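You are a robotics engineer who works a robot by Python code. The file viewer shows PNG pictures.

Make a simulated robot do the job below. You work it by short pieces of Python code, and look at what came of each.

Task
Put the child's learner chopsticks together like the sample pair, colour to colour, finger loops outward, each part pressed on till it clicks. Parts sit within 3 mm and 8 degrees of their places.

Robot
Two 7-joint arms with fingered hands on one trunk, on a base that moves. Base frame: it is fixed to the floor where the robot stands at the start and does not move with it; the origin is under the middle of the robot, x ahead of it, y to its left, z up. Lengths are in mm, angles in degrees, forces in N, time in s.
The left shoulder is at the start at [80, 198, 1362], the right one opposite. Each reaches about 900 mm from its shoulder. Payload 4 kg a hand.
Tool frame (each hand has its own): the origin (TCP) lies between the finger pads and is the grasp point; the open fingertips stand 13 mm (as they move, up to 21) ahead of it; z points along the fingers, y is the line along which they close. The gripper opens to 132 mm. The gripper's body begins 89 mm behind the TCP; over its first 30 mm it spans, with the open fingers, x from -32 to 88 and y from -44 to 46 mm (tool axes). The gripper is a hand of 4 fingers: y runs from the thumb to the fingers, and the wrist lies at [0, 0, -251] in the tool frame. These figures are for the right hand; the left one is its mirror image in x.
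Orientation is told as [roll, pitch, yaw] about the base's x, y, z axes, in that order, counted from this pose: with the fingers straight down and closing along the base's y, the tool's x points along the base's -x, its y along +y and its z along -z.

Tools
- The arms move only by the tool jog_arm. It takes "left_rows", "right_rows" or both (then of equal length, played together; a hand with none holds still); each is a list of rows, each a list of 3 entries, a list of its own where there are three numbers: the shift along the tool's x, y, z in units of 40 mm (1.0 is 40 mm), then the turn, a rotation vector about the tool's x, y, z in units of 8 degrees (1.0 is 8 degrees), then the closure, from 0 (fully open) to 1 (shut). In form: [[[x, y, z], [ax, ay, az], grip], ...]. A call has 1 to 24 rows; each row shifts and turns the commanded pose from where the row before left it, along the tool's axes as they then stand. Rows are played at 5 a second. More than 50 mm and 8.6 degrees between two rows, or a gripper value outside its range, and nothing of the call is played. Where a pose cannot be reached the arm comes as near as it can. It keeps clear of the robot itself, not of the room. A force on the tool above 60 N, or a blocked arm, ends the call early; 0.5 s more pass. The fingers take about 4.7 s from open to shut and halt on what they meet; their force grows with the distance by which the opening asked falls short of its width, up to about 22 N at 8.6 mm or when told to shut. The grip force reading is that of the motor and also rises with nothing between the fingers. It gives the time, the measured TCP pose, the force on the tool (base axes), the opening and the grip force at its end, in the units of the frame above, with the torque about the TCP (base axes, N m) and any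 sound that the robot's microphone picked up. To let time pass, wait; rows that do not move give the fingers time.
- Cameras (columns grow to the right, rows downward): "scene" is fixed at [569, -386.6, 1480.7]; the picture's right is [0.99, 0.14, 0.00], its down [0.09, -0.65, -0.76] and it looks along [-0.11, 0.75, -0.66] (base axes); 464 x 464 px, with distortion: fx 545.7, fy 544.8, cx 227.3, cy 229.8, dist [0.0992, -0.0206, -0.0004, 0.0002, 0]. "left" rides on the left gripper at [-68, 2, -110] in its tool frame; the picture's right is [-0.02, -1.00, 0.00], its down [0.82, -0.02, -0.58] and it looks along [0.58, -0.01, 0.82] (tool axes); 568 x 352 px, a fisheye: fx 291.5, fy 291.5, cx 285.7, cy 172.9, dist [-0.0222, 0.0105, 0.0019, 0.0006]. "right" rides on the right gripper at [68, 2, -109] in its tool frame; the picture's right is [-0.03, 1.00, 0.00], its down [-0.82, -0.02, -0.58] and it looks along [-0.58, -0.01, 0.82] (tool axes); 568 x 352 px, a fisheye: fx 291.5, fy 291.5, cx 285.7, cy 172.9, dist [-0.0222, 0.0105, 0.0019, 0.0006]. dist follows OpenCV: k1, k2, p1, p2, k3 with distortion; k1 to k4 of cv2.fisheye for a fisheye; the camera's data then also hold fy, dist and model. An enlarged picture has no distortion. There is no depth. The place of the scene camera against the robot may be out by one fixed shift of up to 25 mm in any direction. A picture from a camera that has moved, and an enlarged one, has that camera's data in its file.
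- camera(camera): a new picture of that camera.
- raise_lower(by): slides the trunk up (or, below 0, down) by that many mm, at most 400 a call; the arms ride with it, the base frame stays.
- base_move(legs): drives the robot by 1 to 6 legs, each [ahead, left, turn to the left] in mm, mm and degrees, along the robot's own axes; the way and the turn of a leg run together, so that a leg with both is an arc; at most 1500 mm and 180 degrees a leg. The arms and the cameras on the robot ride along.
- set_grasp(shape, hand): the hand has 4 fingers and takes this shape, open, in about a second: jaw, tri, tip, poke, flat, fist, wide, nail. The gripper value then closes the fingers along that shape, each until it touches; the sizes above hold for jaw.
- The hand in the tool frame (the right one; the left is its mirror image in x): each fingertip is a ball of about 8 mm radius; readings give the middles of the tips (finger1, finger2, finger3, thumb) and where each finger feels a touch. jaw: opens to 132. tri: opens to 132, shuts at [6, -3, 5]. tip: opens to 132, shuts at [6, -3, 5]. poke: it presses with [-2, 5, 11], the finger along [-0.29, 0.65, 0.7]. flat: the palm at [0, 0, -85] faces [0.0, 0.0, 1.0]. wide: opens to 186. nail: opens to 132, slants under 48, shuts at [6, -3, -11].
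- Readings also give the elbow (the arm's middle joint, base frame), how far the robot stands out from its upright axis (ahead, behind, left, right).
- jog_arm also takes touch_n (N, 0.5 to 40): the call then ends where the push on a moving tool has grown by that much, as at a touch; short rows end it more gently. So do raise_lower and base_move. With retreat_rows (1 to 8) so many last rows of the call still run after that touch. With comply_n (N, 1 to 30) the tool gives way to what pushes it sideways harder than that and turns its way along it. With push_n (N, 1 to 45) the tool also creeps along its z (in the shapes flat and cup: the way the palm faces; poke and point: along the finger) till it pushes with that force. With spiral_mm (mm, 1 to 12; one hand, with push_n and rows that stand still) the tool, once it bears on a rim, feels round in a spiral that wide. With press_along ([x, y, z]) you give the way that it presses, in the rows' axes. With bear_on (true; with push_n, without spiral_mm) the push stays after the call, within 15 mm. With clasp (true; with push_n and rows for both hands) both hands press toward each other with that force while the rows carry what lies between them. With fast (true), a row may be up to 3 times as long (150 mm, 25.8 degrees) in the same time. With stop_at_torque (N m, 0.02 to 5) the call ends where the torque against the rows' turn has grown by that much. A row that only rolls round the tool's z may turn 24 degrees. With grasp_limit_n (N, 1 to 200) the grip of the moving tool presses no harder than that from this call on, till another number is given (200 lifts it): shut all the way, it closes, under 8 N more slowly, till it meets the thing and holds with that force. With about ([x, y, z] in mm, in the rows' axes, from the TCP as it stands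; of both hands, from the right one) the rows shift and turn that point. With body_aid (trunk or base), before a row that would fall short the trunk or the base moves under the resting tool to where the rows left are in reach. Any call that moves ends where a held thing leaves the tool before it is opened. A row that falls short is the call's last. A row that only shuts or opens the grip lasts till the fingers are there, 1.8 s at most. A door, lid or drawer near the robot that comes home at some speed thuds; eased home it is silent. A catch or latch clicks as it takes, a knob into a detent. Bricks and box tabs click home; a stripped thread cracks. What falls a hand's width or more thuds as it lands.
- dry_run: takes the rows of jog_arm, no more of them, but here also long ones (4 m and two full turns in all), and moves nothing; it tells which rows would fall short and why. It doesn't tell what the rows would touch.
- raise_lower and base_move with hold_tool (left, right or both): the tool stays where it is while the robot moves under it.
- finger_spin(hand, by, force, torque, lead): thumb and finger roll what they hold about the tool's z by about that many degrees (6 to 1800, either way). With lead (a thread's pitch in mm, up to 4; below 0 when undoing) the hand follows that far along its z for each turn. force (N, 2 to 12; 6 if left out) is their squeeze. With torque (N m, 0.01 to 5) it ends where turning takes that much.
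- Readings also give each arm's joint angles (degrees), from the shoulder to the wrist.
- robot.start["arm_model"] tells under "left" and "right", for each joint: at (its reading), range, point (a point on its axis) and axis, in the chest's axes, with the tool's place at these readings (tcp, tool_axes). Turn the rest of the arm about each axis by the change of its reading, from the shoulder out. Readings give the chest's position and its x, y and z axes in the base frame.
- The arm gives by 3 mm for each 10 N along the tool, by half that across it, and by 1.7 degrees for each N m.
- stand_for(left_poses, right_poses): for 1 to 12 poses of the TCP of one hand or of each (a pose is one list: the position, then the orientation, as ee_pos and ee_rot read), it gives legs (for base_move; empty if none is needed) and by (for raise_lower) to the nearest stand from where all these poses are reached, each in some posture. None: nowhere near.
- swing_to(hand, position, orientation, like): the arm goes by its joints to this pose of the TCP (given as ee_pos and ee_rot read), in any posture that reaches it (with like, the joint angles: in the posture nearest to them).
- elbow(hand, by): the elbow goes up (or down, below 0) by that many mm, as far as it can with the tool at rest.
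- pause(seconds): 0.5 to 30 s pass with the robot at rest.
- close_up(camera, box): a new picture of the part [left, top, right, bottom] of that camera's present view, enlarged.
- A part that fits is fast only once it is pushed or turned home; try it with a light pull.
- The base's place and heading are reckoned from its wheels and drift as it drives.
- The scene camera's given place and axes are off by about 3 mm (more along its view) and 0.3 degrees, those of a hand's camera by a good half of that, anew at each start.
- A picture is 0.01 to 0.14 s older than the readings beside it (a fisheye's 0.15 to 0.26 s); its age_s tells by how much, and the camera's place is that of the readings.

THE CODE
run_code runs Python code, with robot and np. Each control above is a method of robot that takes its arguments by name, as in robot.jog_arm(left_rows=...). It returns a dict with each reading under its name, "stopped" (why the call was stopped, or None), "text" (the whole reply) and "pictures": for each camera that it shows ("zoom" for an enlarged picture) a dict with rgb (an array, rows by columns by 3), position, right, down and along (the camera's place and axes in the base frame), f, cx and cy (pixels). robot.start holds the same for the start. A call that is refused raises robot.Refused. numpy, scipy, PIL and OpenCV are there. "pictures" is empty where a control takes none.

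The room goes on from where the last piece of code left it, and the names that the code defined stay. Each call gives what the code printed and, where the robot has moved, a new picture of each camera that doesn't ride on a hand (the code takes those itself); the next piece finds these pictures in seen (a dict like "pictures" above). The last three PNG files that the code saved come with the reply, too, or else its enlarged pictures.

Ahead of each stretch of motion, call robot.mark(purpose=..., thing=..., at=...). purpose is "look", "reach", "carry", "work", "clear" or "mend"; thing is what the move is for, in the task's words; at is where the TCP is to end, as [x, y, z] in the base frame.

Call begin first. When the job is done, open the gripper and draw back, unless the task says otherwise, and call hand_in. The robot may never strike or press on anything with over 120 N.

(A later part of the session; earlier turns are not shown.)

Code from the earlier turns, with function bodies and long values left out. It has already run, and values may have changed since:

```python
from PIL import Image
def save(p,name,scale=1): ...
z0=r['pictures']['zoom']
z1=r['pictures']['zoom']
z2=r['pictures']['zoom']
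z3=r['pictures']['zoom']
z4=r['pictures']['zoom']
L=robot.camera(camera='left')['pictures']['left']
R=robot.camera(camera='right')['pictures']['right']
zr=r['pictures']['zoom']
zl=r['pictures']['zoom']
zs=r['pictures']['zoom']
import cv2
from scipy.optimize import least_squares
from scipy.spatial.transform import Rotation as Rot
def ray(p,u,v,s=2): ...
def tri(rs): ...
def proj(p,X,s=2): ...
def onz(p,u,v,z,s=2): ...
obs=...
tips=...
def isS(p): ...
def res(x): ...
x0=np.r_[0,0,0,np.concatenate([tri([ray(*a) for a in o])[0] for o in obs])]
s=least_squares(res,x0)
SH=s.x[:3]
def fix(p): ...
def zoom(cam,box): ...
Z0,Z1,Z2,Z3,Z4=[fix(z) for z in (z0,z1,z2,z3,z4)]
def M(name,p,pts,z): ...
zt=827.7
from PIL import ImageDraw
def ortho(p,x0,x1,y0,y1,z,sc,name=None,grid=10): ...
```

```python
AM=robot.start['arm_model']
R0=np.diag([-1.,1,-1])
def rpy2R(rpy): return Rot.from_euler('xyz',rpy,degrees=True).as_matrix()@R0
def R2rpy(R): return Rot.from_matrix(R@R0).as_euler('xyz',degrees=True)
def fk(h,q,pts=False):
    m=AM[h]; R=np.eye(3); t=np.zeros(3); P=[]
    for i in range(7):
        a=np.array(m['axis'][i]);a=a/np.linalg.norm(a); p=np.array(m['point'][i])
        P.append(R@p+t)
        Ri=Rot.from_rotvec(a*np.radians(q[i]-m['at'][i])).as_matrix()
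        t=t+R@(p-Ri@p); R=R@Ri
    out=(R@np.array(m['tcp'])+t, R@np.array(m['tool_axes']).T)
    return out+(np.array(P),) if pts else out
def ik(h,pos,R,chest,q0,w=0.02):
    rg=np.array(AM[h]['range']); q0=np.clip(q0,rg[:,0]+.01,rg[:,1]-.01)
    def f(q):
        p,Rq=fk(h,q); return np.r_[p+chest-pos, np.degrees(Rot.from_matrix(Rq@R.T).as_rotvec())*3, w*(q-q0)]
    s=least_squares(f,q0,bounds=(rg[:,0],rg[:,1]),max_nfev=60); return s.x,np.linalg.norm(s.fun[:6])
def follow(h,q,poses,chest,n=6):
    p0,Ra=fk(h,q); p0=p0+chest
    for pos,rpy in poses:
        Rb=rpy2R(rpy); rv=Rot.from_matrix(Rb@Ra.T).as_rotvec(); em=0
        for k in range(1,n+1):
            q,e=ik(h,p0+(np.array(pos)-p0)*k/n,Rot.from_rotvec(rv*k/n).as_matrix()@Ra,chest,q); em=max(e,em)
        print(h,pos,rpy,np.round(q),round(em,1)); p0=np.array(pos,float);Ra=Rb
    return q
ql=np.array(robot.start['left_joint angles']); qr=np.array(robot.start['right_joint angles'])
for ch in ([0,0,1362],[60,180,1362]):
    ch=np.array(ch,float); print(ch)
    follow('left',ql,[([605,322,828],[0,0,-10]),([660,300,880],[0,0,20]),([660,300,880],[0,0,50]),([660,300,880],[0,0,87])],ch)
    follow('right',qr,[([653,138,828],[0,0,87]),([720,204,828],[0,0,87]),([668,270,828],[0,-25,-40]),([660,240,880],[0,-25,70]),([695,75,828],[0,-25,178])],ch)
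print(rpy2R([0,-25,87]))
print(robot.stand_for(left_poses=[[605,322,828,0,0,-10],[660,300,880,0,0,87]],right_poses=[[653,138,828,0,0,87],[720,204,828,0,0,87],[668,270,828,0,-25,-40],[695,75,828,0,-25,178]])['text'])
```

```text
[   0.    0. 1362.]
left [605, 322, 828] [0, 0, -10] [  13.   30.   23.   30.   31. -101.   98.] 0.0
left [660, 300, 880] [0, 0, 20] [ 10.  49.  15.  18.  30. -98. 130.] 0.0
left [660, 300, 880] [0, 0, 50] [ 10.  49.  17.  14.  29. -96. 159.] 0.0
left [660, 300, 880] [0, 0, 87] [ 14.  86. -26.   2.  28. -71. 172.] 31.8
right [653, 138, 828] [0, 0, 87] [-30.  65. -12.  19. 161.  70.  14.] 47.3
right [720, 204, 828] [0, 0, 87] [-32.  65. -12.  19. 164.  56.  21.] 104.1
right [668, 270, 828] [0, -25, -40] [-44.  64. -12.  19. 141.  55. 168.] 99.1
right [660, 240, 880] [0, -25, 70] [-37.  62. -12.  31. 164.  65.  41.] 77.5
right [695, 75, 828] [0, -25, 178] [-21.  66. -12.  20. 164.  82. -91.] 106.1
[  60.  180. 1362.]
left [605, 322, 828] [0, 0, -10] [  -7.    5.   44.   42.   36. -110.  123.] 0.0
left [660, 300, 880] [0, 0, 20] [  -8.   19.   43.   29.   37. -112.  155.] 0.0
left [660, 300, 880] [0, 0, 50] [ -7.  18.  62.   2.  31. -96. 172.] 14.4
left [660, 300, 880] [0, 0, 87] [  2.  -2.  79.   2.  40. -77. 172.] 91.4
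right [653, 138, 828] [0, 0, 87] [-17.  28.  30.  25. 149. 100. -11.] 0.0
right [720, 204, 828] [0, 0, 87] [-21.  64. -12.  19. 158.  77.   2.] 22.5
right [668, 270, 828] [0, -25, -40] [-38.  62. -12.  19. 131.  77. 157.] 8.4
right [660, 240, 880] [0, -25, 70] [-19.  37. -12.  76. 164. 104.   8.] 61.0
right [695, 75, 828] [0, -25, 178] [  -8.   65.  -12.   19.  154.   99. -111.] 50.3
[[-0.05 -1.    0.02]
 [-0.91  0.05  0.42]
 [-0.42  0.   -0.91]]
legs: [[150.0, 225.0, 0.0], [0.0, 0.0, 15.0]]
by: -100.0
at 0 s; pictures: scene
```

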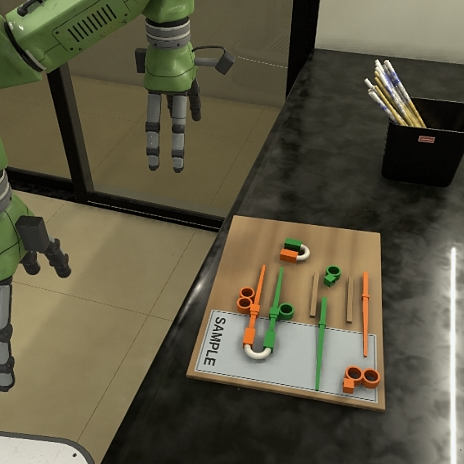

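```python
def rayf(p,u,v,s=1):
    u=(u+0.5)/s-0.5; v=(v+0.5)/s-0.5
    K=np.array([[p['f'],0,p['cx']],[0,p['fy'],p['cy']],[0,0,1.]])
    pt=np.array([[[u,v]]],float)
    n=(cv2.fisheye.undistortPoints(pt,K,np.array(p['dist'])) if p.get('model')=='fisheye' else cv2.undistortPoints(pt,K,np.array(p['dist'])))[0,0]
    d=np.array(p['right'])*n[0]+np.array(p['down'])*n[1]+np.array(p['along'])
    return np.array(p['position'],float),d/np.linalg.norm(d)
def atz(r,z): return r[0]+r[1]*(z-r[0][2])/r[1][2]
S=fix(robot.start['pictures']['scene'])
print('counter edge',[atz(rayf(S,u,v),804) for u,v in [(103,462),(222,225),(312,52)]])
print('counter edge L',[atz(ray(zl,u,v),804) for u,v in [(0,788),(1135,1060)]])
for z in (200,250,300,350): print(z,'base plate',[atz(rayf(L,u,v,2),z)[:2] for u,v in [(700,150),(820,160),(637,215),(640,345)]],'scene',atz(rayf(S,60,438),z)[:2],atz(rayf(S,95,462),z)[:2])
print('green skirt',[atz(rayf(L,700,124,2),z)[:2] for z in (30,100)])
print('cabinet bottom',[atz(rayf(R,u,v-704,2),100) for u,v in [(375,765),(720,810)]])
for nm,(u,v) in dict(h1=(525,862),h2=(537,814),h3=(545,780)).items():
    r=rayf(R,u,v-704,2); print(nm,[atz(r,z)[:2] for z in (700,500,300)])
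print('glass wall',[atz(rayf(S,u,v),0) for u,v in [(20,190),(215,228)]],[atz(rayf(L,u,v,2),0) for u,v in [(157,100),(168,260)]])
zz=zoom('right',[150,0,420,130]); save(zz,'a.png',2)
zz=zoom('left',[290,0,500,210]); save(zz,'b.png',2)
```

```text
counter edge [array([387.93, -76.15, 804.  ]), array([467.25, 393.13, 804.  ]), array([ 614.31, 1206.84,  804.  ])]
counter edge L [array([430.87, 191.65, 804.  ]), array([ 371.48, -146.92,  804.  ])]
200 base plate [array([217.51, 128.19]), array([221.8 , -90.49]), array([ 93.52, 225.08]), array([-178.74,  196.64])] scene [ 86.47 244.98] [190.07 198.65]
250 base plate [array([231.18, 139.84]), array([235.23, -67.07]), array([113.86, 231.52]), array([-143.74,  204.61])] scene [106.11 220.31] [205.64 175.8 ]
300 base plate [array([244.85, 151.49]), array([248.67, -43.65]), array([134.21, 237.95]), array([-108.74,  212.57])] scene [125.74 195.65] [221.21 152.95]
350 base plate [array([258.51, 163.14]), array([262.11, -20.22]), array([154.55, 244.38]), array([-73.74, 220.54])] scene [145.38 170.98] [236.78 130.1 ]
green skirt [array([224.34,  94.08]), array([240.08, 110.04])]
cabinet bottom [array([ 346.8 , -383.46,  100.  ]), array([455.23, 229.08, 100.  ])]
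h1 [array([375.43, -70.38]), array([435.04, -88.33]), array([ 494.65, -106.29])]
h2 [array([337.79, -59.52]), array([379.87, -72.42]), array([421.95, -85.32])]
h3 [array([311.86, -52.61]), array([341.87, -62.3 ]), array([371.88, -71.99])]
glass wall [array([-597.5, 1436.2,    0. ]), array([ 297.9, 1301.9,    0. ])] [array([ 332.44, 1284.68,    0.  ]), array([ -81.93, 1374.27,    0.  ])]
at 0 s; pictures: a.png, b.png
```

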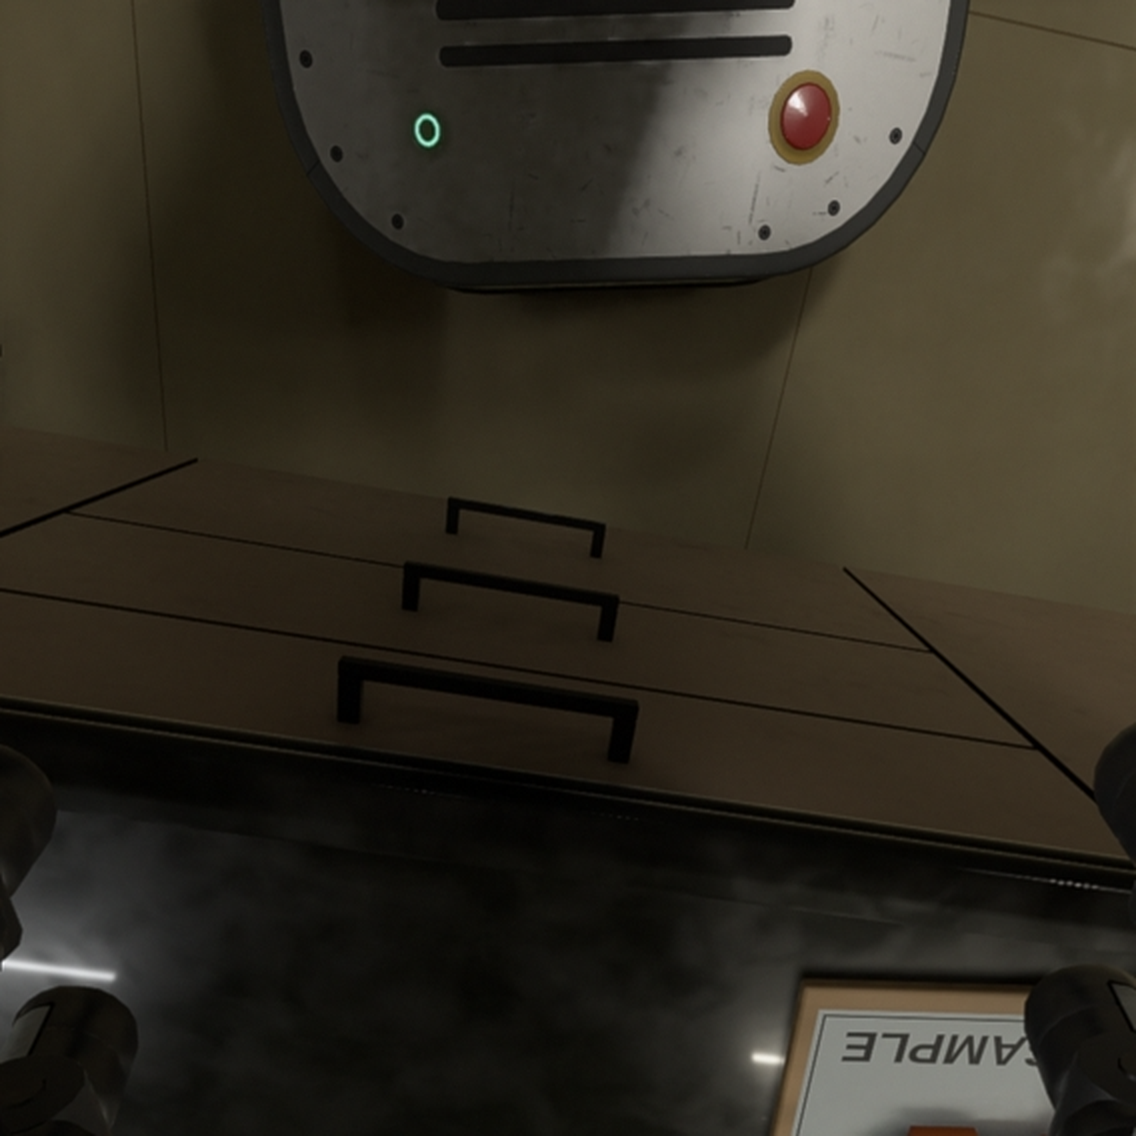

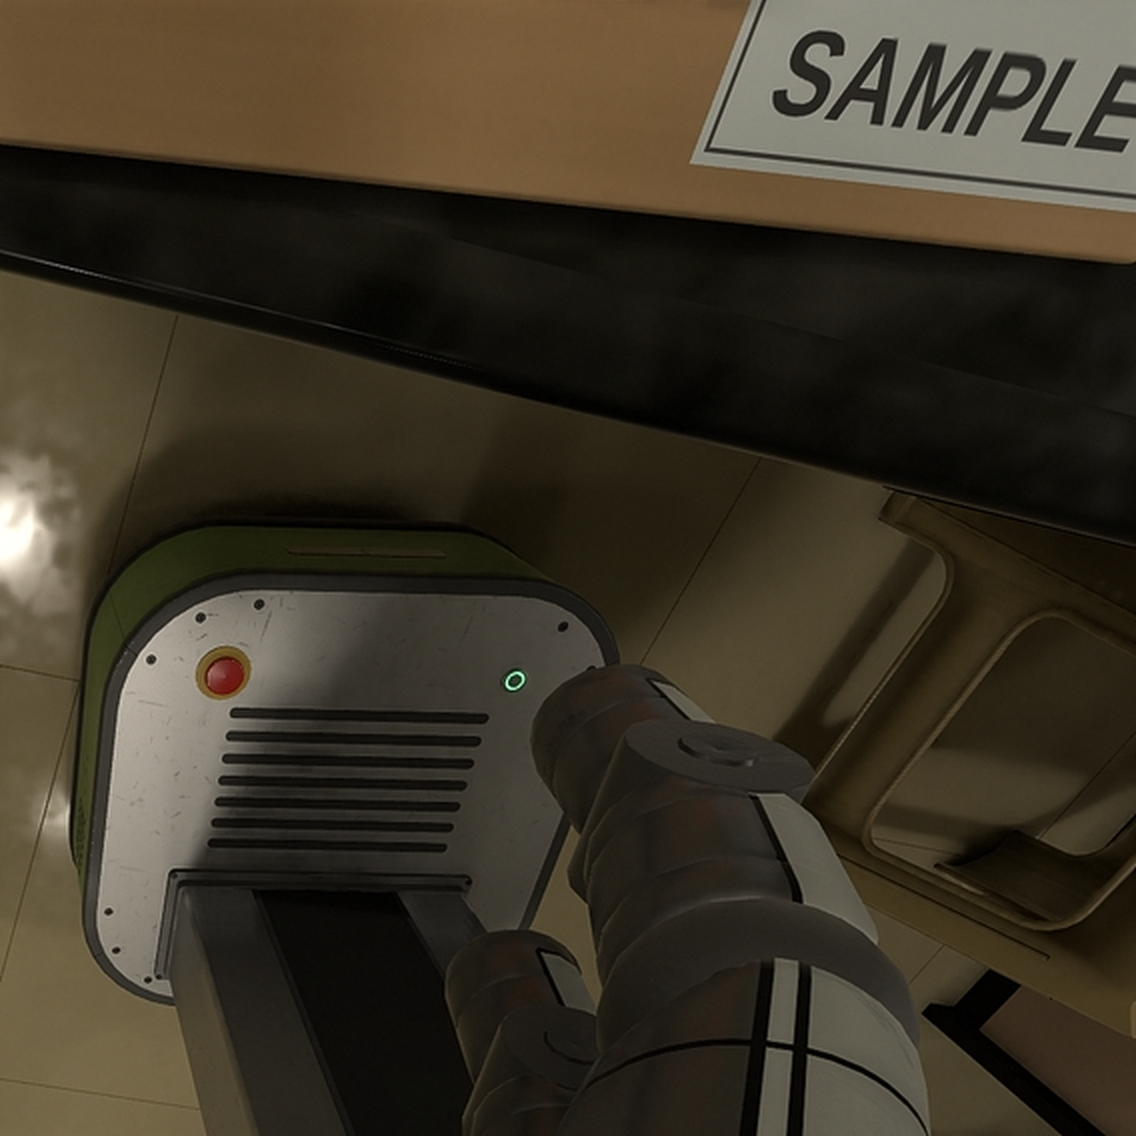

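```python
def fol(h,q,poses,chest,n=5):
    p0,Ra=fk(h,q); p0=p0+chest; out=[]
    for pos,rpy in poses:
        Rb=rpy2R(rpy); rv=Rot.from_matrix(Rb@Ra.T).as_rotvec(); em=0
        for k in range(1,n+1):
            q,e=ik(h,p0+(np.array(pos)-p0)*k/n,Rot.from_rotvec(rv*k/n).as_matrix()@Ra,chest,q); em=max(e,em)
        out.append((q,em)); p0=np.array(pos,float);Ra=Rb
    return out
for ch in ([105,240,1262],[105,240,1322],[110,300,1290]):
    ch=np.array(ch,float); print(ch)
    for tilt in (6,25):
        follow('left',ql,[([605,322,828],[0,tilt,-10]),([660,320,860],[0,tilt,20]),([660,320,860],[0,tilt,40]),([660,320,860],[0,tilt,60])],ch)
    follow('left',np.array([-10,10,40,40,145,110,60.]),[([605,322,828],[0,6,-10]),([660,300,860],[0,6,60]),([660,300,860],[0,6,80])],ch)
    follow('right',qr,[([653,138,828],[0,0,87]),([720,204,828],[0,0,87]),([610,270,860],[0,0,40]),([668,270,828],[0,-20,-40]),([560,230,860],[0,-20,40]),([695,75,828],[0,-20,178])],ch)
```

```text
[ 105.  240. 1262.]
left [605, 322, 828] [0, 6, -10] [ -15.   -3.   67.   38.   53. -137.  147.] 0.0
left [660, 320, 860] [0, 6, 20] [ -12.   12.   64.   24.   52. -133.  172.] 0.0
left [660, 320, 860] [0, 6, 40] [ -10.    6.   84.    2.   44. -113.  172.] 20.9
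left [660, 320, 860] [0, 6, 60] [  -5.   -7.   95.    2.   44. -100.  172.] 58.9
left [605, 322, 828] [0, 25, -10] [ -14.   23.   52.   13.   63. -149.  156.] 0.0
left [660, 320, 860] [0, 25, 20] [  -8.   40.   41.    4.   65. -138.  172.] 0.0
left [660, 320, 860] [0, 25, 40] [  -3.   26.   58.    2.   64. -125.  172.] 30.3
left [660, 320, 860] [0, 25, 60] [   1.    5.   80.    2.   63. -110.  172.] 58.1
left [605, 322, 828] [0, 6, -10] [-11.   9.  34.  69. 107. 164. 172.] 80.8
left [660, 300, 860] [0, 6, 60] [  3.  34.  33.  28. 125. 164. 172.] 279.6
left [660, 300, 860] [0, 6, 80] [ 13.  65. -12.  21. 143. 164. 172.] 329.4
right [653, 138, 828] [0, 0, 87] [-12.   1.  66.  32. 137. 124. -29.] 0.0
right [720, 204, 828] [0, 0, 87] [-17.  30.  42.  22. 142. 114. -18.] 0.0
right [610, 270, 860] [0, 0, 40] [-28.   4.  61.  41. 129. 136.  27.] 0.0
right [668, 270, 828] [0, -20, -40] [-34.  15.  37.  51. 119. 121. 119.] 0.0
right [560, 230, 860] [0, -20, 40] [-23. -27.  61.  82. 145. 120.  34.] 0.0
right [695, 75, 828] [0, -20, 178] [  -3.   51.   23.    7.  137.  126. -130.] 0.0
[ 105.  240. 1322.]
left [605, 322, 828] [0, 6, -10] [ -15.   -1.   56.   40.   45. -126.  139.] 0.0
left [660, 320, 860] [0, 6, 20] [ -12.   13.   53.   28.   46. -123.  165.] 0.0
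left [660, 320, 860] [0, 6, 40] [ -11.   10.   73.    2.   39. -106.  172.] 7.8
left [660, 320, 860] [0, 6, 60] [ -6.  -2.  84.   2.  41. -94. 172.] 47.1
left [605, 322, 828] [0, 25, -10] [ -14.   28.   36.   19.   54. -137.  146.] 0.0
left [660, 320, 860] [0, 25, 20] [  -8.   45.   25.   11.   57. -128.  164.] 0.0
left [660, 320, 860] [0, 25, 40] [  -5.   35.   41.    2.   58. -119.  172.] 7.3
left [660, 320, 860] [0, 25, 60] [   0.   16.   62.    2.   61. -107.  172.] 39.9
left [605, 322, 828] [0, 6, -10] [-10.  30. -12.  90. 108. 164. 172.] 82.9
left [660, 300, 860] [0, 6, 60] [  3.  47. -12.  60. 125. 164. 172.] 279.8
left [660, 300, 860] [0, 6, 80] [ 13.  54. -12.  38. 140. 164. 172.] 330.7
right [653, 138, 828] [0, 0, 87] [-12.   3.  55.  35. 142. 114. -23.] 0.0
right [720, 204, 828] [0, 0, 87] [-17.  33.  30.  22. 148. 103. -12.] 0.0
right [610, 270, 860] [0, 0, 40] [-28.   6.  51.  43. 136. 125.  35.] 0.0
right [668, 270, 828] [0, -20, -40] [-34.  18.  30.  48. 126. 108. 129.] 0.0
right [560, 230, 860] [0, -20, 40] [-23. -25.  52.  81. 151. 108.  40.] 0.0
right [695, 75, 828] [0, -20, 178] [  -3.   66.  -12.   19.  144.  113. -123.] 2.5
[ 110.  300. 1290.]
left [605, 322, 828] [0, 6, -10] [ -22.    2.   60.   36.   48. -130.  149.] 0.0
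left [660, 320, 860] [0, 6, 20] [ -19.   15.   60.   19.   47. -123.  172.] 0.0
left [660, 320, 860] [0, 6, 40] [ -16.    8.   78.    2.   42. -105.  172.] 28.1
left [660, 320, 860] [0, 6, 60] [-11.  -6.  90.   2.  44. -92. 172.] 66.5
left [605, 322, 828] [0, 25, -10] [ -20.   31.   39.   15.   59. -140.  155.] 0.0
left [660, 320, 860] [0, 25, 20] [ -14.   45.   30.    8.   61. -131.  172.] 0.0
left [660, 320, 860] [0, 25, 40] [  -9.   34.   46.    2.   62. -118.  172.] 28.6
left [660, 320, 860] [0, 25, 60] [  -5.    8.   73.    2.   63. -103.  172.] 58.6
left [605, 322, 828] [0, 6, -10] [-17.  32. -12.  91. 108. 164. 172.] 102.1
left [660, 300, 860] [0, 6, 60] [ -2.  56. -12.  47. 128. 164. 172.] 298.9
left [660, 300, 860] [0, 6, 80] [  8.  60. -12.  25. 146. 164. 172.] 348.3
right [653, 138, 828] [0, 0, 87] [ -4.  -2.  65.  34. 139. 120. -33.] 0.0
right [720, 204, 828] [0, 0, 87] [-11.  23.  45.  24. 143. 112. -23.] 0.0
right [610, 270, 860] [0, 0, 40] [-22.  -5.  64.  46. 131. 133.  23.] 0.0
right [668, 270, 828] [0, -20, -40] [-28.   6.  41.  56. 123. 116. 117.] 0.0
right [560, 230, 860] [0, -20, 40] [-13. -33.  60.  85. 151. 115.  27.] 0.0
right [695, 75, 828] [0, -20, 178] [   3.   52.   18.    8.  138.  122. -133.] 0.0
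at 0 s; pictures: none, as the robot has not moved
```

```python
rng=np.random.default_rng(0)
ch=np.array([105,240,1282.])
for tilt in (6,25):
    seed=np.array([-14,5,55,40,140,125,60.])
    q,e=ik('left',np.array([605,322,900.]),rpy2R([0,tilt,-10]),ch,seed); print(np.round(q),e)
    follow('left',q,[([605,322,828],[0,tilt,-10]),([660,300,860],[0,tilt,40]),([660,300,860],[0,tilt,60]),([660,300,860],[0,tilt,75]),([660,300,860],[0,tilt,87])],ch)
    for t in np.linspace(0,1,9):
        p,Rq=fk('left',ql+(q-ql)*t); print(np.round(p+ch),Rq[:,2])
```

```text
[-11.   0.  63.  49. 107. 164. 172.] 80.7412873599735
left [605, 322, 828] [0, 6, -10] [-11.  16.  16.  80. 107. 164. 172.] 80.8
left [660, 300, 860] [0, 6, 40] [ -4.  30.  20.  56. 114. 164. 172.] 224.9
left [660, 300, 860] [0, 6, 60] [  3.  37.  22.  36. 125. 164. 172.] 279.6
left [660, 300, 860] [0, 6, 75] [ 10.  61. -12.  31. 138. 164. 172.] 317.8
left [660, 300, 860] [0, 6, 87] [ 17.  61. -12.  19. 150. 164. 172.] 345.4
[507. 583. 942.] [ 0.  0. -1.]
[642. 456. 987.] [ 0.45 -0.42 -0.79]
[ 745.  397. 1106.] [ 0.78 -0.56 -0.28]
[ 800.  430. 1224.] [ 0.92 -0.33  0.22]
[ 813.  525. 1266.] [0.9  0.16 0.41]
[ 794.  612. 1205.] [0.76 0.63 0.18]
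[ 749.  620. 1074.] [ 0.52  0.79 -0.32]
[683. 523. 947.] [ 0.21  0.54 -0.81]
[610. 351. 900.] [-0.11  0.   -0.99]
[-11.  23.  62.   8. 106. 164. 172.] 80.41119745114021
left [605, 322, 828] [0, 25, -10] [-11.  26.  33.  34. 106. 164. 172.] 80.4
left [660, 300, 860] [0, 25, 40] [  1.  64. -12.  31. 126. 164. 172.] 212.2
left [660, 300, 860] [0, 25, 60] [  8.  65. -12.  22. 138. 164. 172.] 259.2
left [660, 300, 860] [0, 25, 75] [ 15.  64. -12.  13. 151. 164. 172.] 290.7
left [660, 300, 860] [0, 25, 87] [ 20.  62. -12.   2. 164. 164. 172.] 312.0
[507. 583. 942.] [ 0.  0. -1.]
[647. 457. 975.] [ 0.42 -0.43 -0.8 ]
[ 764.  401. 1078.] [ 0.75 -0.57 -0.33]
[ 843.  436. 1176.] [ 0.94 -0.33  0.11]
[ 877.  529. 1203.] [0.95 0.16 0.25]
[ 860.  609. 1138.] [0.78 0.62 0.02]
[ 796.  614. 1021.] [ 0.43  0.79 -0.43]
[700. 519. 921.] [-0.02  0.58 -0.82]
[610. 349. 900.] [-0.42  0.08 -0.9 ]
at 0 s; pictures: none, as the robot has not moved
```

```python
rg=np.array(AM['left']['range'])
for pos,rpy in [([605,322,828.],[0,10,-10]),([660,300,860.],[0,10,40]),([660,300,860.],[0,10,87])]:
    print(rpy); k=0
    for i in range(30):
        seed=np.r_[-14,5,55,35,rng.uniform(rg[4:,0],rg[4:,1])]
        q,e=ik('left',np.array(pos),rpy2R(rpy),ch,seed,w=0.005)
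        if e<1 and k<9: print(np.round(q)); k+=1
```

```text
[0, 10, -10]
[ -15.    1.   78.    9.  139.  122. -127.]
[ -15.    2.   63.   32.  130.  136. -136.]
[ -15.    3.   56.   40.   56. -141.  150.]
[ -15.    1.   78.    9.   43. -122.  137.]
[ -15.    3.   81.    2.  141.  118. -125.]
[ -15.    3.   81.    2.  141.  118. -125.]
[ -15.    3.   81.    2.   41. -118.  135.]
[ -15.    1.   73.   18.   46. -127.  140.]
[ -15.    3.   81.    2.   41. -118.  135.]
[0, 10, 40]
[-12.  19.  38.  47. 132. 144. -92.]
[-12.  16.  71.   2. 149. 117. -77.]
[-12.  17.  47.  38. 136. 138. -88.]
[ -12.   15.   57.   26.   56. -131. -169.]
[ -12.   17.   45.   40.   62. -139. -162.]
[-12.  16.  71.   3. 149. 117. -77.]
[-12.  20.  35.  50. 130. 145. -93.]
[ -12.   28.   17.   65.  122.  155. -101.]
[ -12.   15.   62.   19.   53. -127. -172.]
[0, 10, 87]
[ -11.    5.   59.   38.   55. -126. -125.]
[-11.   8.  49.  49. 142. 132. -38.]
[ -11.    9.   47.   51.   60. -133. -120.]
[-11.   3.  78.  12. 153. 112. -28.]
[ -11.    5.   83.    2.   44. -107. -138.]
[ -11.   11.   41.   57.   62. -137. -117.]
[-11.  12.  37.  60. 138. 138. -41.]
[ -11.    4.   83.    2.   44. -107. -138.]
[-11.   7.  52.  46. 143. 131. -37.]
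at 0 s; pictures: none, as the robot has not moved
```

```python
print('holder',[atz(rayf(S,u,v),804) for u,v in [(381,176),(451,187)]], 'sticks top',[atz(rayf(S,366,80),z) for z in (950,1000)])
q,e=ik('left',np.array([590,330,940.]),rpy2R([0,6,-10]),ch,np.array([-15,2,63,32,130,136,-136.])); print(np.round(q),e)
pa=fk('left',ql)[0]+ch; pb=fk('left',q)[0]+ch
for t in np.linspace(0,1,11):
    p,Rq=fk('left',ql+(q-ql)*t); p=p+ch; u=(pb-pa)/np.linalg.norm(pb-pa)
    print(np.round(p),Rq[:,2],Rq[:,0],round(np.linalg.norm(np.cross(p-pa,u))))
```

```text
holder [array([773.68, 595.99, 804.  ]), array([908.82, 574.83, 804.  ])] sticks top [array([724.22, 731.47, 950.  ]), array([ 711.13,  625.12, 1000.  ])]
[ -14.   -9.   92.   24.  119.  150. -147.] 0.007508794932505785
[507. 583. 942.] [ 0.  0. -1.] [-1. -0. -0.] 0
[612. 472. 974.] [ 0.35 -0.36 -0.86] [-0.87  0.22 -0.44] 73
[ 699.  395. 1061.] [ 0.62 -0.59 -0.51] [-0.5   0.2  -0.84] 173
[ 761.  374. 1167.] [ 0.81 -0.58 -0.09] [-0.05  0.08 -1.  ] 287
[ 799.  409. 1251.] [ 0.9  -0.35  0.25] [ 0.28  0.04 -0.96] 383
[ 818.  478. 1281.] [0.93 0.03 0.37] [ 0.37  0.13 -0.92] 430
[ 818.  545. 1245.] [0.89 0.4  0.23] [ 0.17  0.19 -0.97] 416
[ 797.  574. 1157.] [ 0.77  0.63 -0.12] [-0.24  0.1  -0.97] 348
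[ 750.  544. 1050.] [ 0.55  0.63 -0.55] [-0.68 -0.04 -0.73] 244
[677. 456. 966.] [ 0.25  0.39 -0.88] [-0.96 -0.05 -0.29] 124
[590. 330. 940.] [-0.1   0.02 -0.99] [-0.98  0.17  0.1 ] 0
at 0 s; pictures: none, as the robot has not moved
```

```python
ST=dict(robot.start)
def upd(r,show=('left','right')):
    global ST
    ST={**ST,**{k:v for k,v in r.items() if k!='pictures'}}
    print('t',r.get('t'),'stopped',r.get('stopped'))
    for h in show:
        print(h,r.get(h+'_ee_pos'),r.get(h+'_ee_rot'),'F',r.get(h+'_ft_force'),'T',r.get(h+'_torque'),'open',r.get(h+'_opening'),'gf',r.get(h+'_finger_force'),'q',r.get(h+'_joint angles'))
    extra={k:v for k,v in r.items() if k not in robot.start}
    if extra: print(extra)
    return r
qq,e=ik('left',np.array([495,85,1020.]),rpy2R([0,7,-10]),np.array([0,0,1362.]),np.array([-15,2,70,28,125,140,-140.])); print(qq,e)
robot.mark(purpose='reach',thing='hinge cap of the chopsticks',at=[495,85,1020])
try:
    r=upd(robot.swing_to(hand='left',position=[495,85,1020],orientation=[0,7,-10],like=[float(a) for a in qq])); print(r['text'])
except robot.Refused as ex: print('refused',ex)
```

```text
[ -14.71   -3.94   88.99   21.59  118.55  150.36 -147.19] 0.0049927432187662135
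t 9.4 stopped None
left [494.7, 85.9, 1019.5] [0.2, 7.0, -9.9] F [-0.6, 0.3, 0.6] T [0.01, -0.01, 0.0] open 131.8 gf 0.0 q [-14.9, -3.6, 79.9, 35.1, 105.2, 165.1, -160.1]
right [316.2, -35.3, 1020.0] [0.0, 0.1, 0.0] F [0.3, -0.1, 0.1] T [0.02, 0.03, -0.02] open 131.8 gf 0.0 q [-34.7, -54.1, 94.1, 78.2, 105.3, 164.4, 50.0]
t: 9.4
left_ee_pos: [494.7, 85.9, 1019.5]
left_ee_rot: [0.2, 7.0, -9.9]
left_ft_force: [-0.6, 0.3, 0.6]
left_torque: [0.01, -0.01, 0.0]
left_opening: 131.8
left_finger_force: 0.0
left_shape: jaw
left_fingertips: [[-17.3, 73.5, 5.0], [18.1, 73.7, 4.4], [18.2, -73.3, 4.8], [-18.0, -73.8, 5.1]]
left_joint angles: [-14.9, -3.6, 79.9, 35.1, 105.2, 165.1, -160.1]
left_elbow: [236.6, 156.7, 1189.0]
right_ee_pos: [316.2, -35.3, 1020.0]
right_ee_rot: [0.0, 0.1, 0.0]
right_ft_force: [0.3, -0.1, 0.1]
right_torque: [0.02, 0.03, -0.02]
right_opening: 131.8
right_finger_force: 0.0
right_shape: jaw
right_fingertips: [[18.1, 73.5, 5.3], [-18.6, 73.6, 4.9], [-17.7, -73.1, 5.2], [17.8, -74.4, 5.7]]
right_joint angles: [-34.7, -54.1, 94.1, 78.2, 105.3, 164.4, 50.0]
right_elbow: [78.9, -196.8, 1159.5]
trunk travel left (down, up): [-771.0, 69.0]
robot x, y, heading: [3.1, -2.1, -0.1]
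stands out: [605.0, 275.0, 281.0, 356.0]
chest position: [3.3, -0.3, 1364.7]
chest axes: [[1.0, 0.0, -0.0016], [0.0, 1.0, 0.0001], [0.0016, -0.0001, 1.0]]
at 9 s; pictures: scene
```

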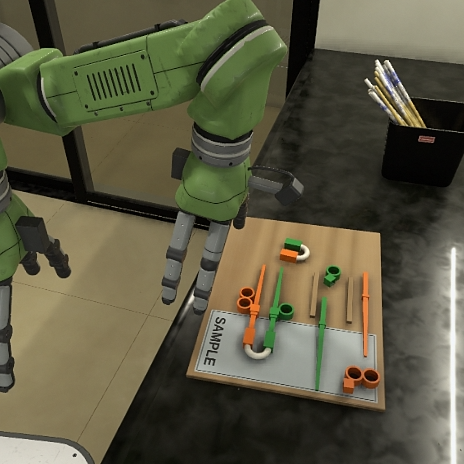

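```python
robot.mark(purpose='reach',thing='hinge cap of the chopsticks',at=[603,326,920])
r=upd(robot.base_move(legs=[[108,240,0]])); print(r['robot x, y, heading'])
if not r['stopped']:
    r=upd(robot.raise_lower(by=-100)); print(r['chest position'],r['robot x, y, heading'])
def both(name='c.png'):
    global L,R
    L=robot.camera(camera='left')['pictures']['left']; R=robot.camera(camera='right')['pictures']['right']
    Image.fromarray(np.vstack([L['rgb'],R['rgb']]).astype('uint8')).resize((1136,1408),Image.LANCZOS).save(name)
both()
```

```text
t 11.8 stopped None
left [604.6, 325.5, 1018.3] [0.1, 7.1, -9.8] F [-1.2, -0.4, -0.8] T [-0.04, 0.0, 0.05] open 131.8 gf 0.0 q [-14.9, -3.5, 79.9, 35.1, 105.2, 165.0, -160.1]
right [426.1, 204.4, 1021.5] [-0.1, 0.1, 0.0] F [0.6, -0.3, -0.2] T [0.0, 0.0, -0.01] open 131.8 gf 0.1 q [-34.7, -54.1, 94.1, 78.2, 105.3, 164.4, 50.0]
[110.3, 238.7, 0.3]
t 13.6 stopped None
left [602.6, 323.5, 919.4] [0.2, 7.0, -9.8] F [1.0, -0.5, 0.2] T [0.0, 0.02, -0.01] open 131.8 gf 0.1 q [-14.9, -3.3, 78.0, 36.8, 105.2, 165.1, -160.1]
right [423.6, 203.2, 921.5] [0.0, 0.1, 0.0] F [0.8, 0.2, 0.7] T [0.03, 0.0, 0.01] open 131.8 gf 0.0 q [-34.6, -52.7, 91.6, 79.3, 104.8, 165.0, 49.4]
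[109.4, 236.6, 1270.1] [110.3, 238.6, 0.3]
at 14 s; pictures: scene, c.png
```

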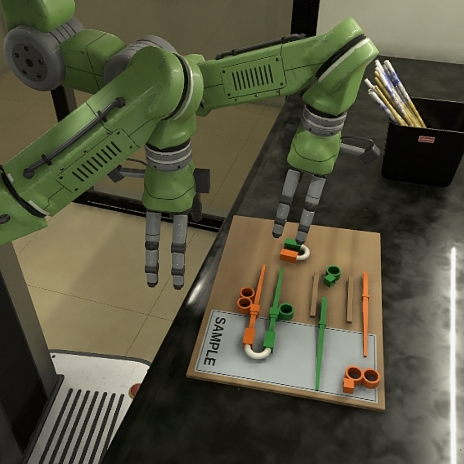

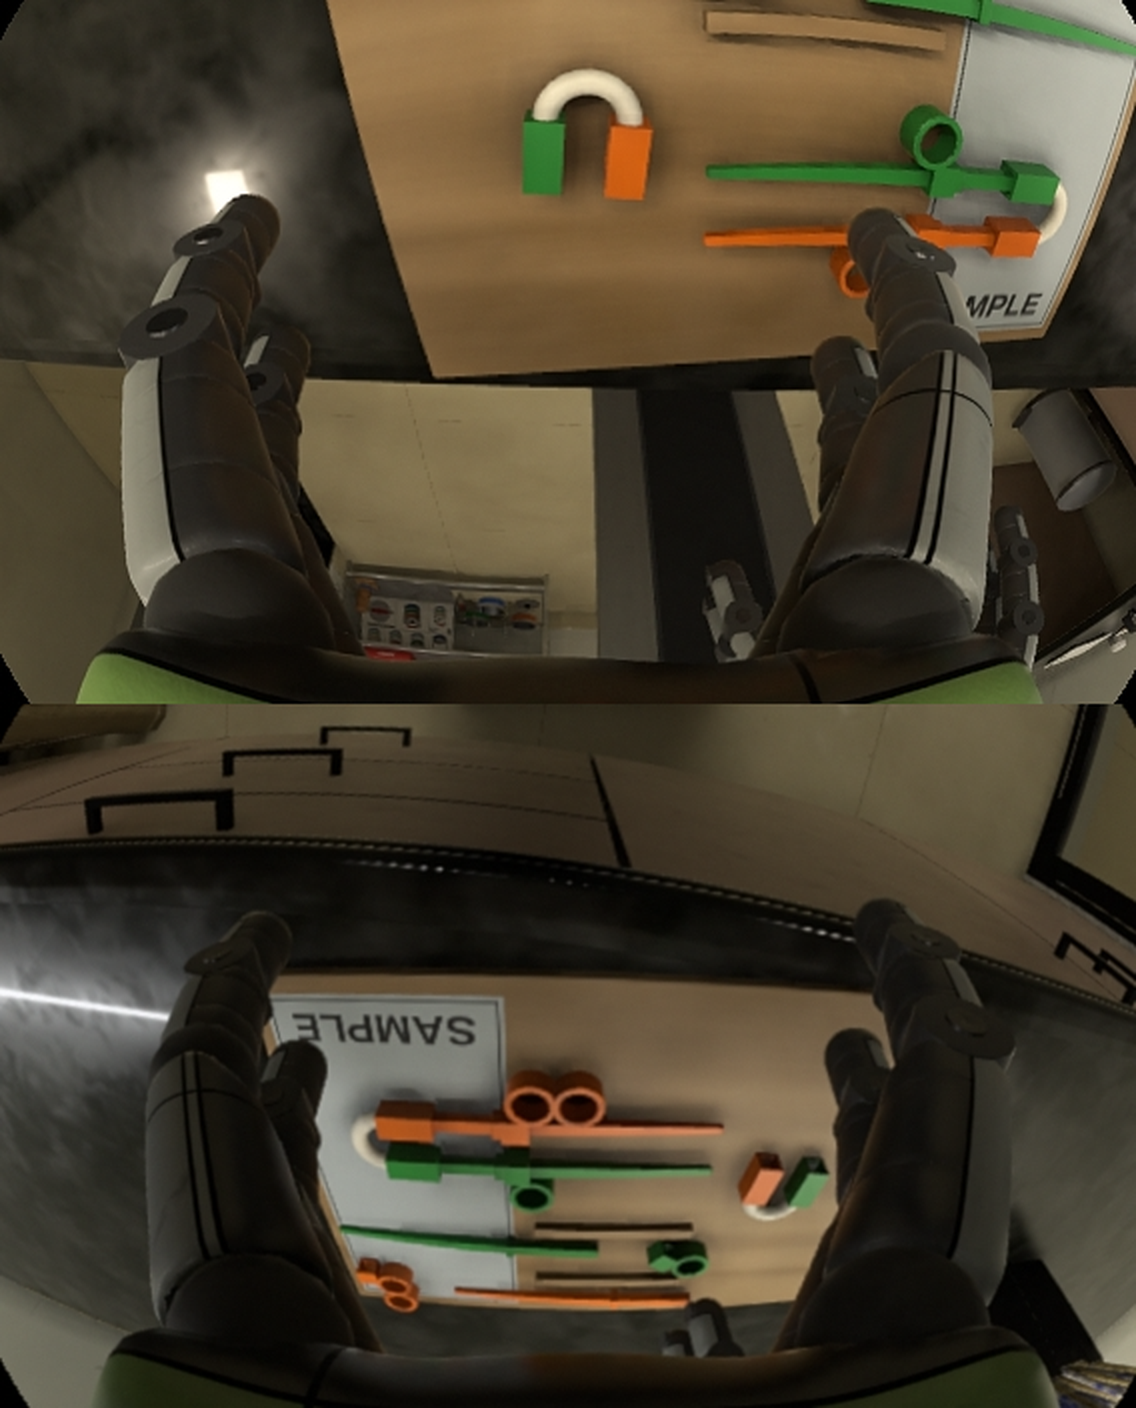

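```python
cl=zoom('left',[250,22,340,112]); save(cl,'a.png',2)
cr=zoom('right',[360,208,428,276]); save(cr,'b.png',2)
cr2=zoom('right',[165,170,365,340]); save(cr2,'c.png',2)
```

```text
at 14 s; pictures: a.png, b.png, c.png
```

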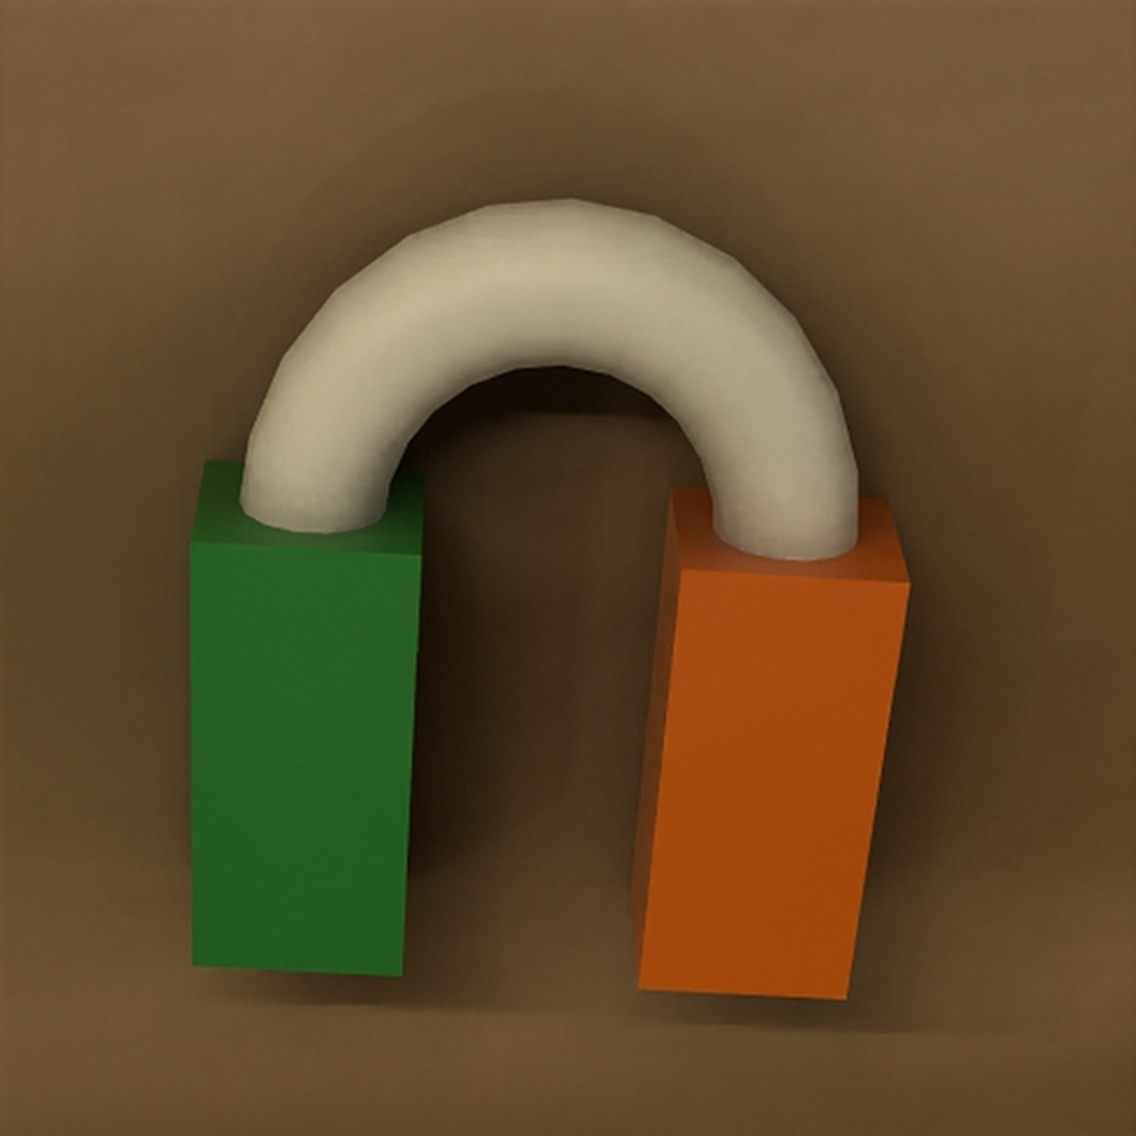

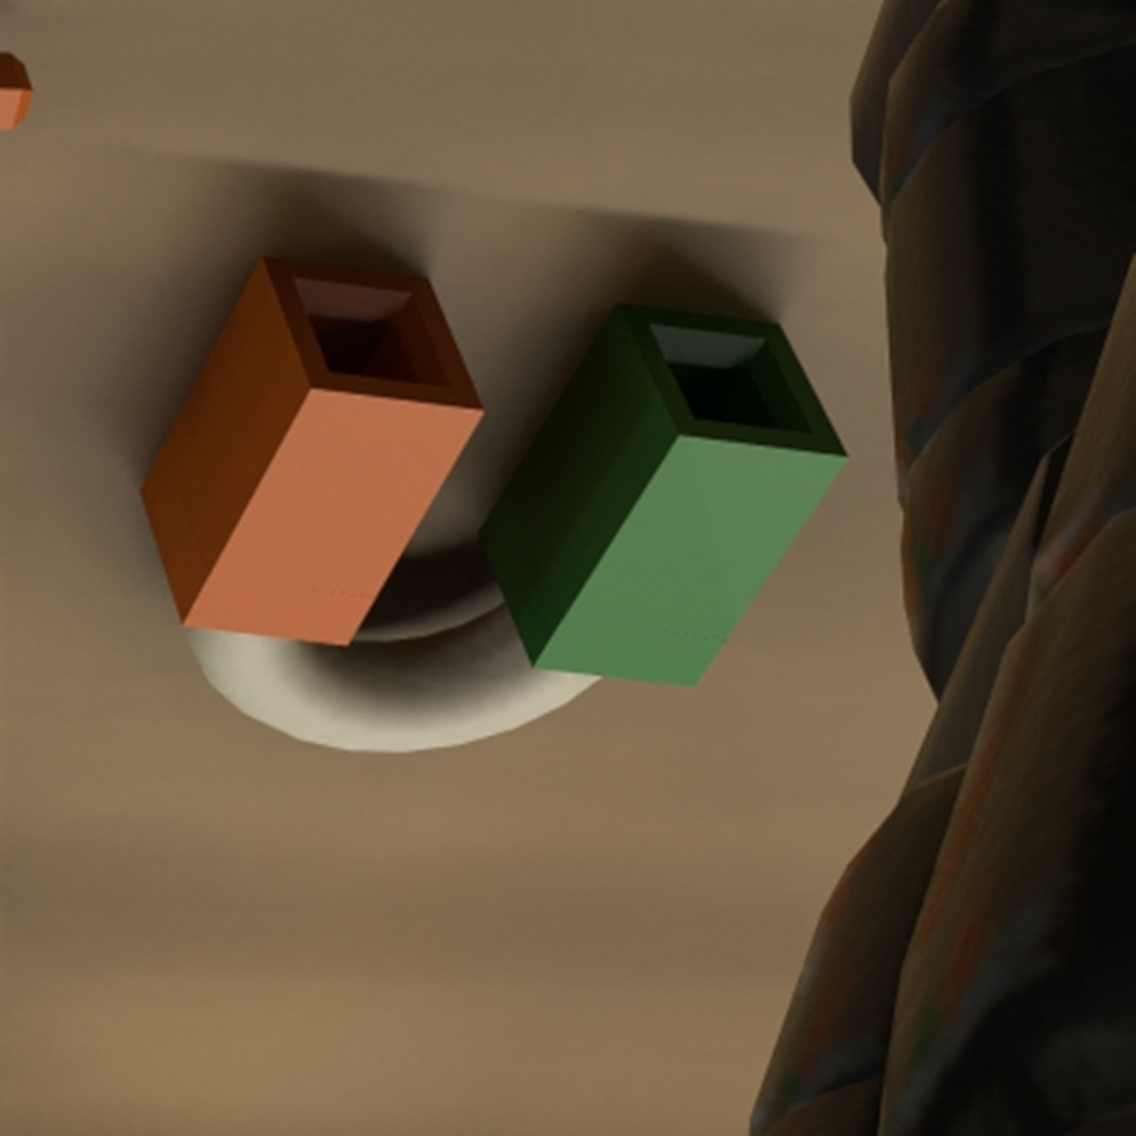

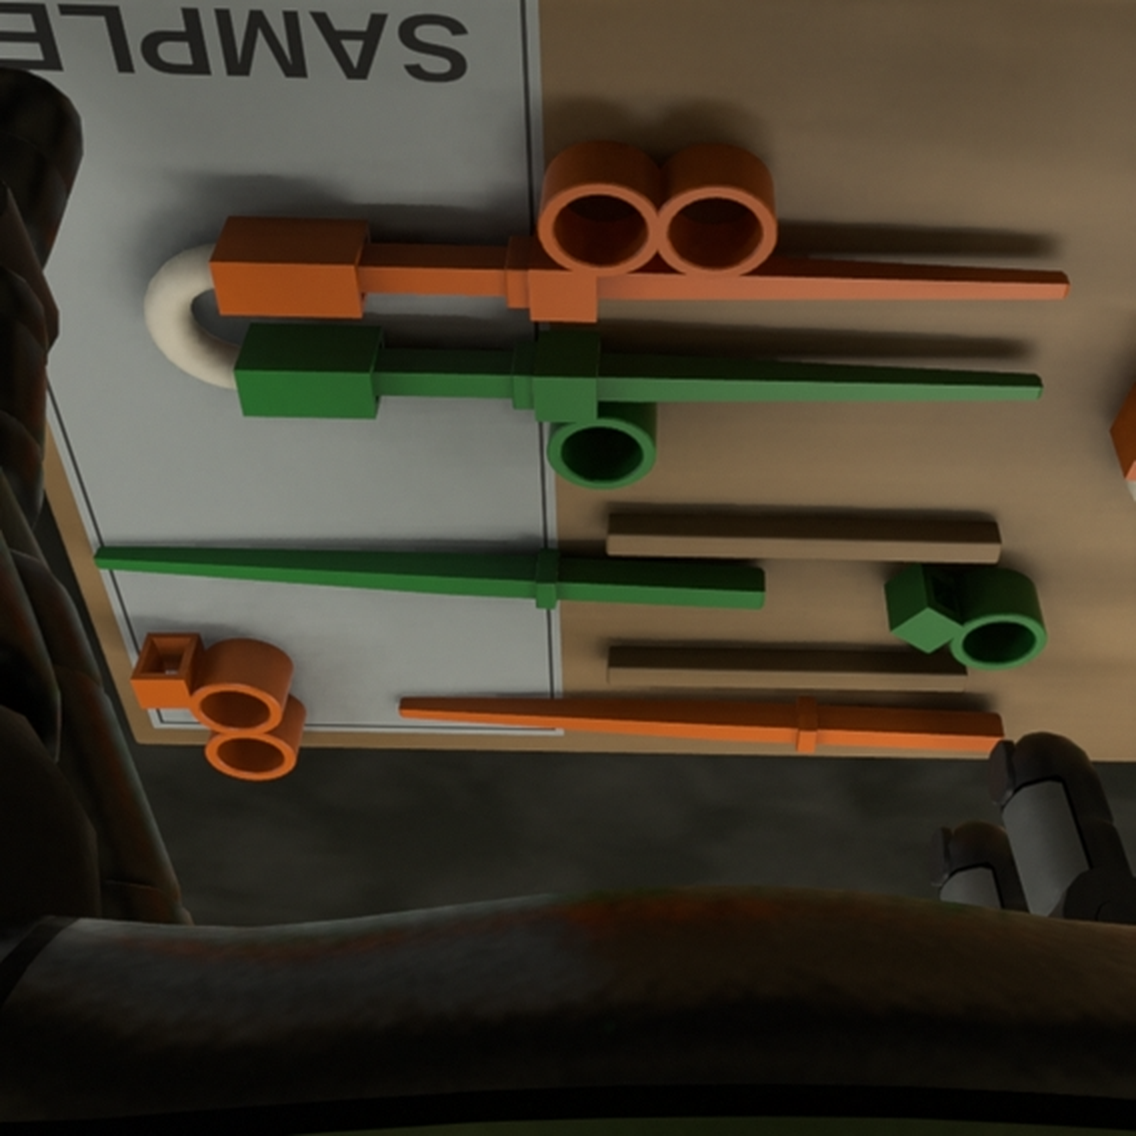

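```python
# order: G outer mouth, G inner mouth, G inner rear, G outer rear, O inner mouth, O outer mouth, O outer rear, O inner rear
pl=[(192,964),(402,975),(420,555),(191,542),(639,988),(847,999),(909,582),(681,570)]
pr=[(848,457),(680,434),(533,665),(695,687),(484,410),(311,387),(184,624),(348,645)]
ps=[(195,148),(171,206),(355,246),(375,186),(144,274),(119,335),(306,376),(329,315)]
T=[]
for a,b,c in zip(pl,pr,ps):
    X,e=tri([ray(cl,*a),ray(cr,*b)]); T.append(X); print(X,e,onz(Z2,*c,X[2])-X)
T=np.array(T)
d=lambda i,j: round(np.linalg.norm(T[i]-T[j]),2)
print(d(0,1),d(4,5),d(0,5),d(0,3),d(5,6),d(0,4))
def fitpose(model,obs,x0):
    def f(x):
        Rm=Rot.from_rotvec(x[3:]).as_matrix(); o=[]
        for p,idx,uv in obs:
            o+=list((proj(p,np.array(model)[idx]@Rm.T+x[:3])-np.array(uv)).ravel())
        return o
    s=least_squares(f,x0); Rm=Rot.from_rotvec(s.x[3:]); 
    return s.x[:3],Rm.as_matrix(),Rm.as_euler('xyz',degrees=True),np.sqrt(np.mean(s.fun**2))
# cap frame: origin mouth centre, x toward tips, y left (orange side), z up
w=7.0
CAPM=np.array([[0,-15-w,w],[0,-15+w,w],[-28,-15+w,w],[-28,-15-w,w],[0,15-w,w],[0,15+w,w],[-28,15+w,w],[-28,15-w,w]]); CAPM=np.vstack([CAPM,CAPM*[1,1,-1]])
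x0=np.r_[586,326,821,0,0,np.radians(170)]
oL=(cl,list(range(8))+[11,10,15,14],pl+[(205,461),(424,475),(671,489),(888,501)])
oR=(cr,list(range(8))+[8,9,12,13,14],pr+[(779,324),(617,302),(428,279),(263,257),(140,491)])
for o in ([oL],[oR],[oL,oR]):
    a=fitpose(CAPM,o,x0); print(a[0],a[2],a[3])
capP,capR=fitpose(CAPM,[oR],x0)[:2]
def onplane(p,u,v,P0,n):
    o,d=ray(p,u,v); return o+d*((P0-o)@n)/(d@n)
for uv in [(292,277),(413,293),(449,386),(327,369)]: print(capR.T@(onplane(cr,*uv,capP,capR[:,0])-capP))
M('G collar R',cr2,[(536,584),(557,584),(557,607),(537,607)],824.5)
M('O collar R',cr2,[(800,728),(818,729),(815,751),(796,750)],824.5)
M('G collar Rb',cr2,[(536,549),(557,549)],814)
M('card',cr2,[(552,727),(160,724)],814)
```

```text
[587.28 343.6  828.05] [0.17, 0.17] [2.73 3.17 0.  ]
[584.34 329.73 827.98] [0.08, 0.08] [2.84 3.4  0.  ]
[612.1  324.08 827.92] [0.15, 0.15] [3.04 4.04 0.  ]
[615.   337.93 828.14] [0.13, 0.13] [2.6  3.88 0.  ]
[581.11 313.86 828.06] [0.12, 0.12] [3.   3.51 0.  ]
[578.2  299.93 828.02] [0.07, 0.07] [3.1 3.7 0. ]
[606.04 294.36 828.02] [0.05, 0.05] [3.08 4.35 0.  ]
[608.9  308.23 828.12] [0.12, 0.12] [3.   3.95 0.  ]
14.18 14.23 44.61 28.3 28.4 30.38
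[583.91 321.72 823.52] [  0.24  -0.11 168.53] 0.6343612969177518
[580.74 320.59 822.87] [ -0.02   0.22 168.38] 0.7364479065732356
[582.95 321.74 820.96] [ -0.11   0.22 168.5 ] 2.7454236548196924
[-0.   20.04 -5.03]
[-0.    9.9  -5.02]
[-0.   10.14  4.88]
[-0.   20.06  4.74]
G collar R [[646.0, 157.6], [646.1, 162.7], [655.5, 161.9], [655.4, 156.9]] mean [650.75 159.79 824.5 ]
O collar R [[711.7, 223.3], [712.3, 228.2], [723.3, 227.6], [722.7, 222.3]] mean [717.49 225.34 824.5 ]
G collar Rb [[646.5, 156.5], [646.6, 161.8]] mean [646.57 159.16 814.  ]
card [[727.5, 153.5], [723.0, 42.1]] mean [725.24  97.82 814.  ]
at 14 s; pictures: none, as the robot has not moved
```

```python
w=7.1; sp=15.2; Lc=28.35
CAPM=np.array([[0,-sp-w,w],[0,-sp+w,w],[-Lc,-sp+w,w],[-Lc,-sp-w,w],[0,sp-w,w],[0,sp+w,w],[-Lc,sp+w,w],[-Lc,sp-w,w]]); CAPM=np.vstack([CAPM,CAPM*[1,1,-1]])
for o in ([oL],[oR],[oL,oR]):
    a=fitpose(CAPM,o,x0); print(a[0],a[2],a[3])
from scipy.spatial.transform import Slerp
def pose(h): return np.array(ST[h+'_ee_pos'],float), rpy2R(ST[h+'_ee_rot'])
def tipsW(h):
    p,Rm=pose(h); return np.array(ST[h+'_fingertips'])@Rm.T+p
G={'left':0.,'right':0.}
def mkrows(h,wps,start=None):
    "wps: list of (pos, rpy or R or None, grip or None, nrows)"
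    p,Rm=start or pose(h); g=G[h]; rows=[]
    for pos,o,gr,n in wps:
        pos=p if pos is None else np.array(pos,float)
        Rb=Rm if o is None else (np.array(o) if np.shape(o)==(3,3) else rpy2R(o))
        g=g if gr is None else gr
        rv=Rot.from_matrix(Rm.T@Rb).as_rotvec()/n; dp=(pos-p)/n
        for k in range(n):
            rows.append([[float(a) for a in Rm.T@dp/40],[float(a) for a in np.degrees(rv)/8],float(g)])
            Rm=Rm@Rot.from_rotvec(rv).as_matrix()
        p=pos
    return rows
def go(left=None,right=None,dry=False,**kw):
    a={}
    if left: a['left_rows']=mkrows('left',left)
    if right: a['right_rows']=mkrows('right',right)
    n=max(len(v) for v in a.values())
    for v in a.values():
        while len(v)<n: v.append([[0,0,0],[0,0,0],v[-1][2]])
    if dry:
        print(robot.dry_run(**a)['text']); return
    r=robot.jog_arm(**a,**kw)
    for k,v in a.items(): G[k[:-5]]=v[-1][2]
    return upd(r)
GS=np.array([649.4,133.5])
robot.mark(purpose='reach',thing='green chopstick and hinge cap',at=[649.4,133.5,868])
args=dict(left=[([608,316.6,868],[0,7,-11.5],0.59,16)],right=[([600,140,915],[0,0,65],0.83,10),([*GS,868],[0,0,86.8],0.83,6)])
go(**args,dry=True)
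```

```text
[582.63 321.86 820.93] [  0.23  -0.15 168.53] 0.5657194828675294
[583.76 322.14 820.09] [ -0.01   0.25 168.36] 0.7526366126656403
[582.72 321.77 820.98] [  0.09   0.05 168.51] 1.5113901879887734
every row is in reach
left fingertips at the last pose, as now bent (base frame): [[640.0, 385.0, 862.0], [605.0, 393.0, 866.0], [575.0, 248.0, 866.0], [610.0, 240.0, 862.0]]
right fingertips at the last pose, as now bent (base frame): [[574.0, 120.0, 863.0], [576.0, 156.0, 863.0], [724.0, 148.0, 864.0], [722.0, 112.0, 864.0]]
at 14 s; pictures: scene
```

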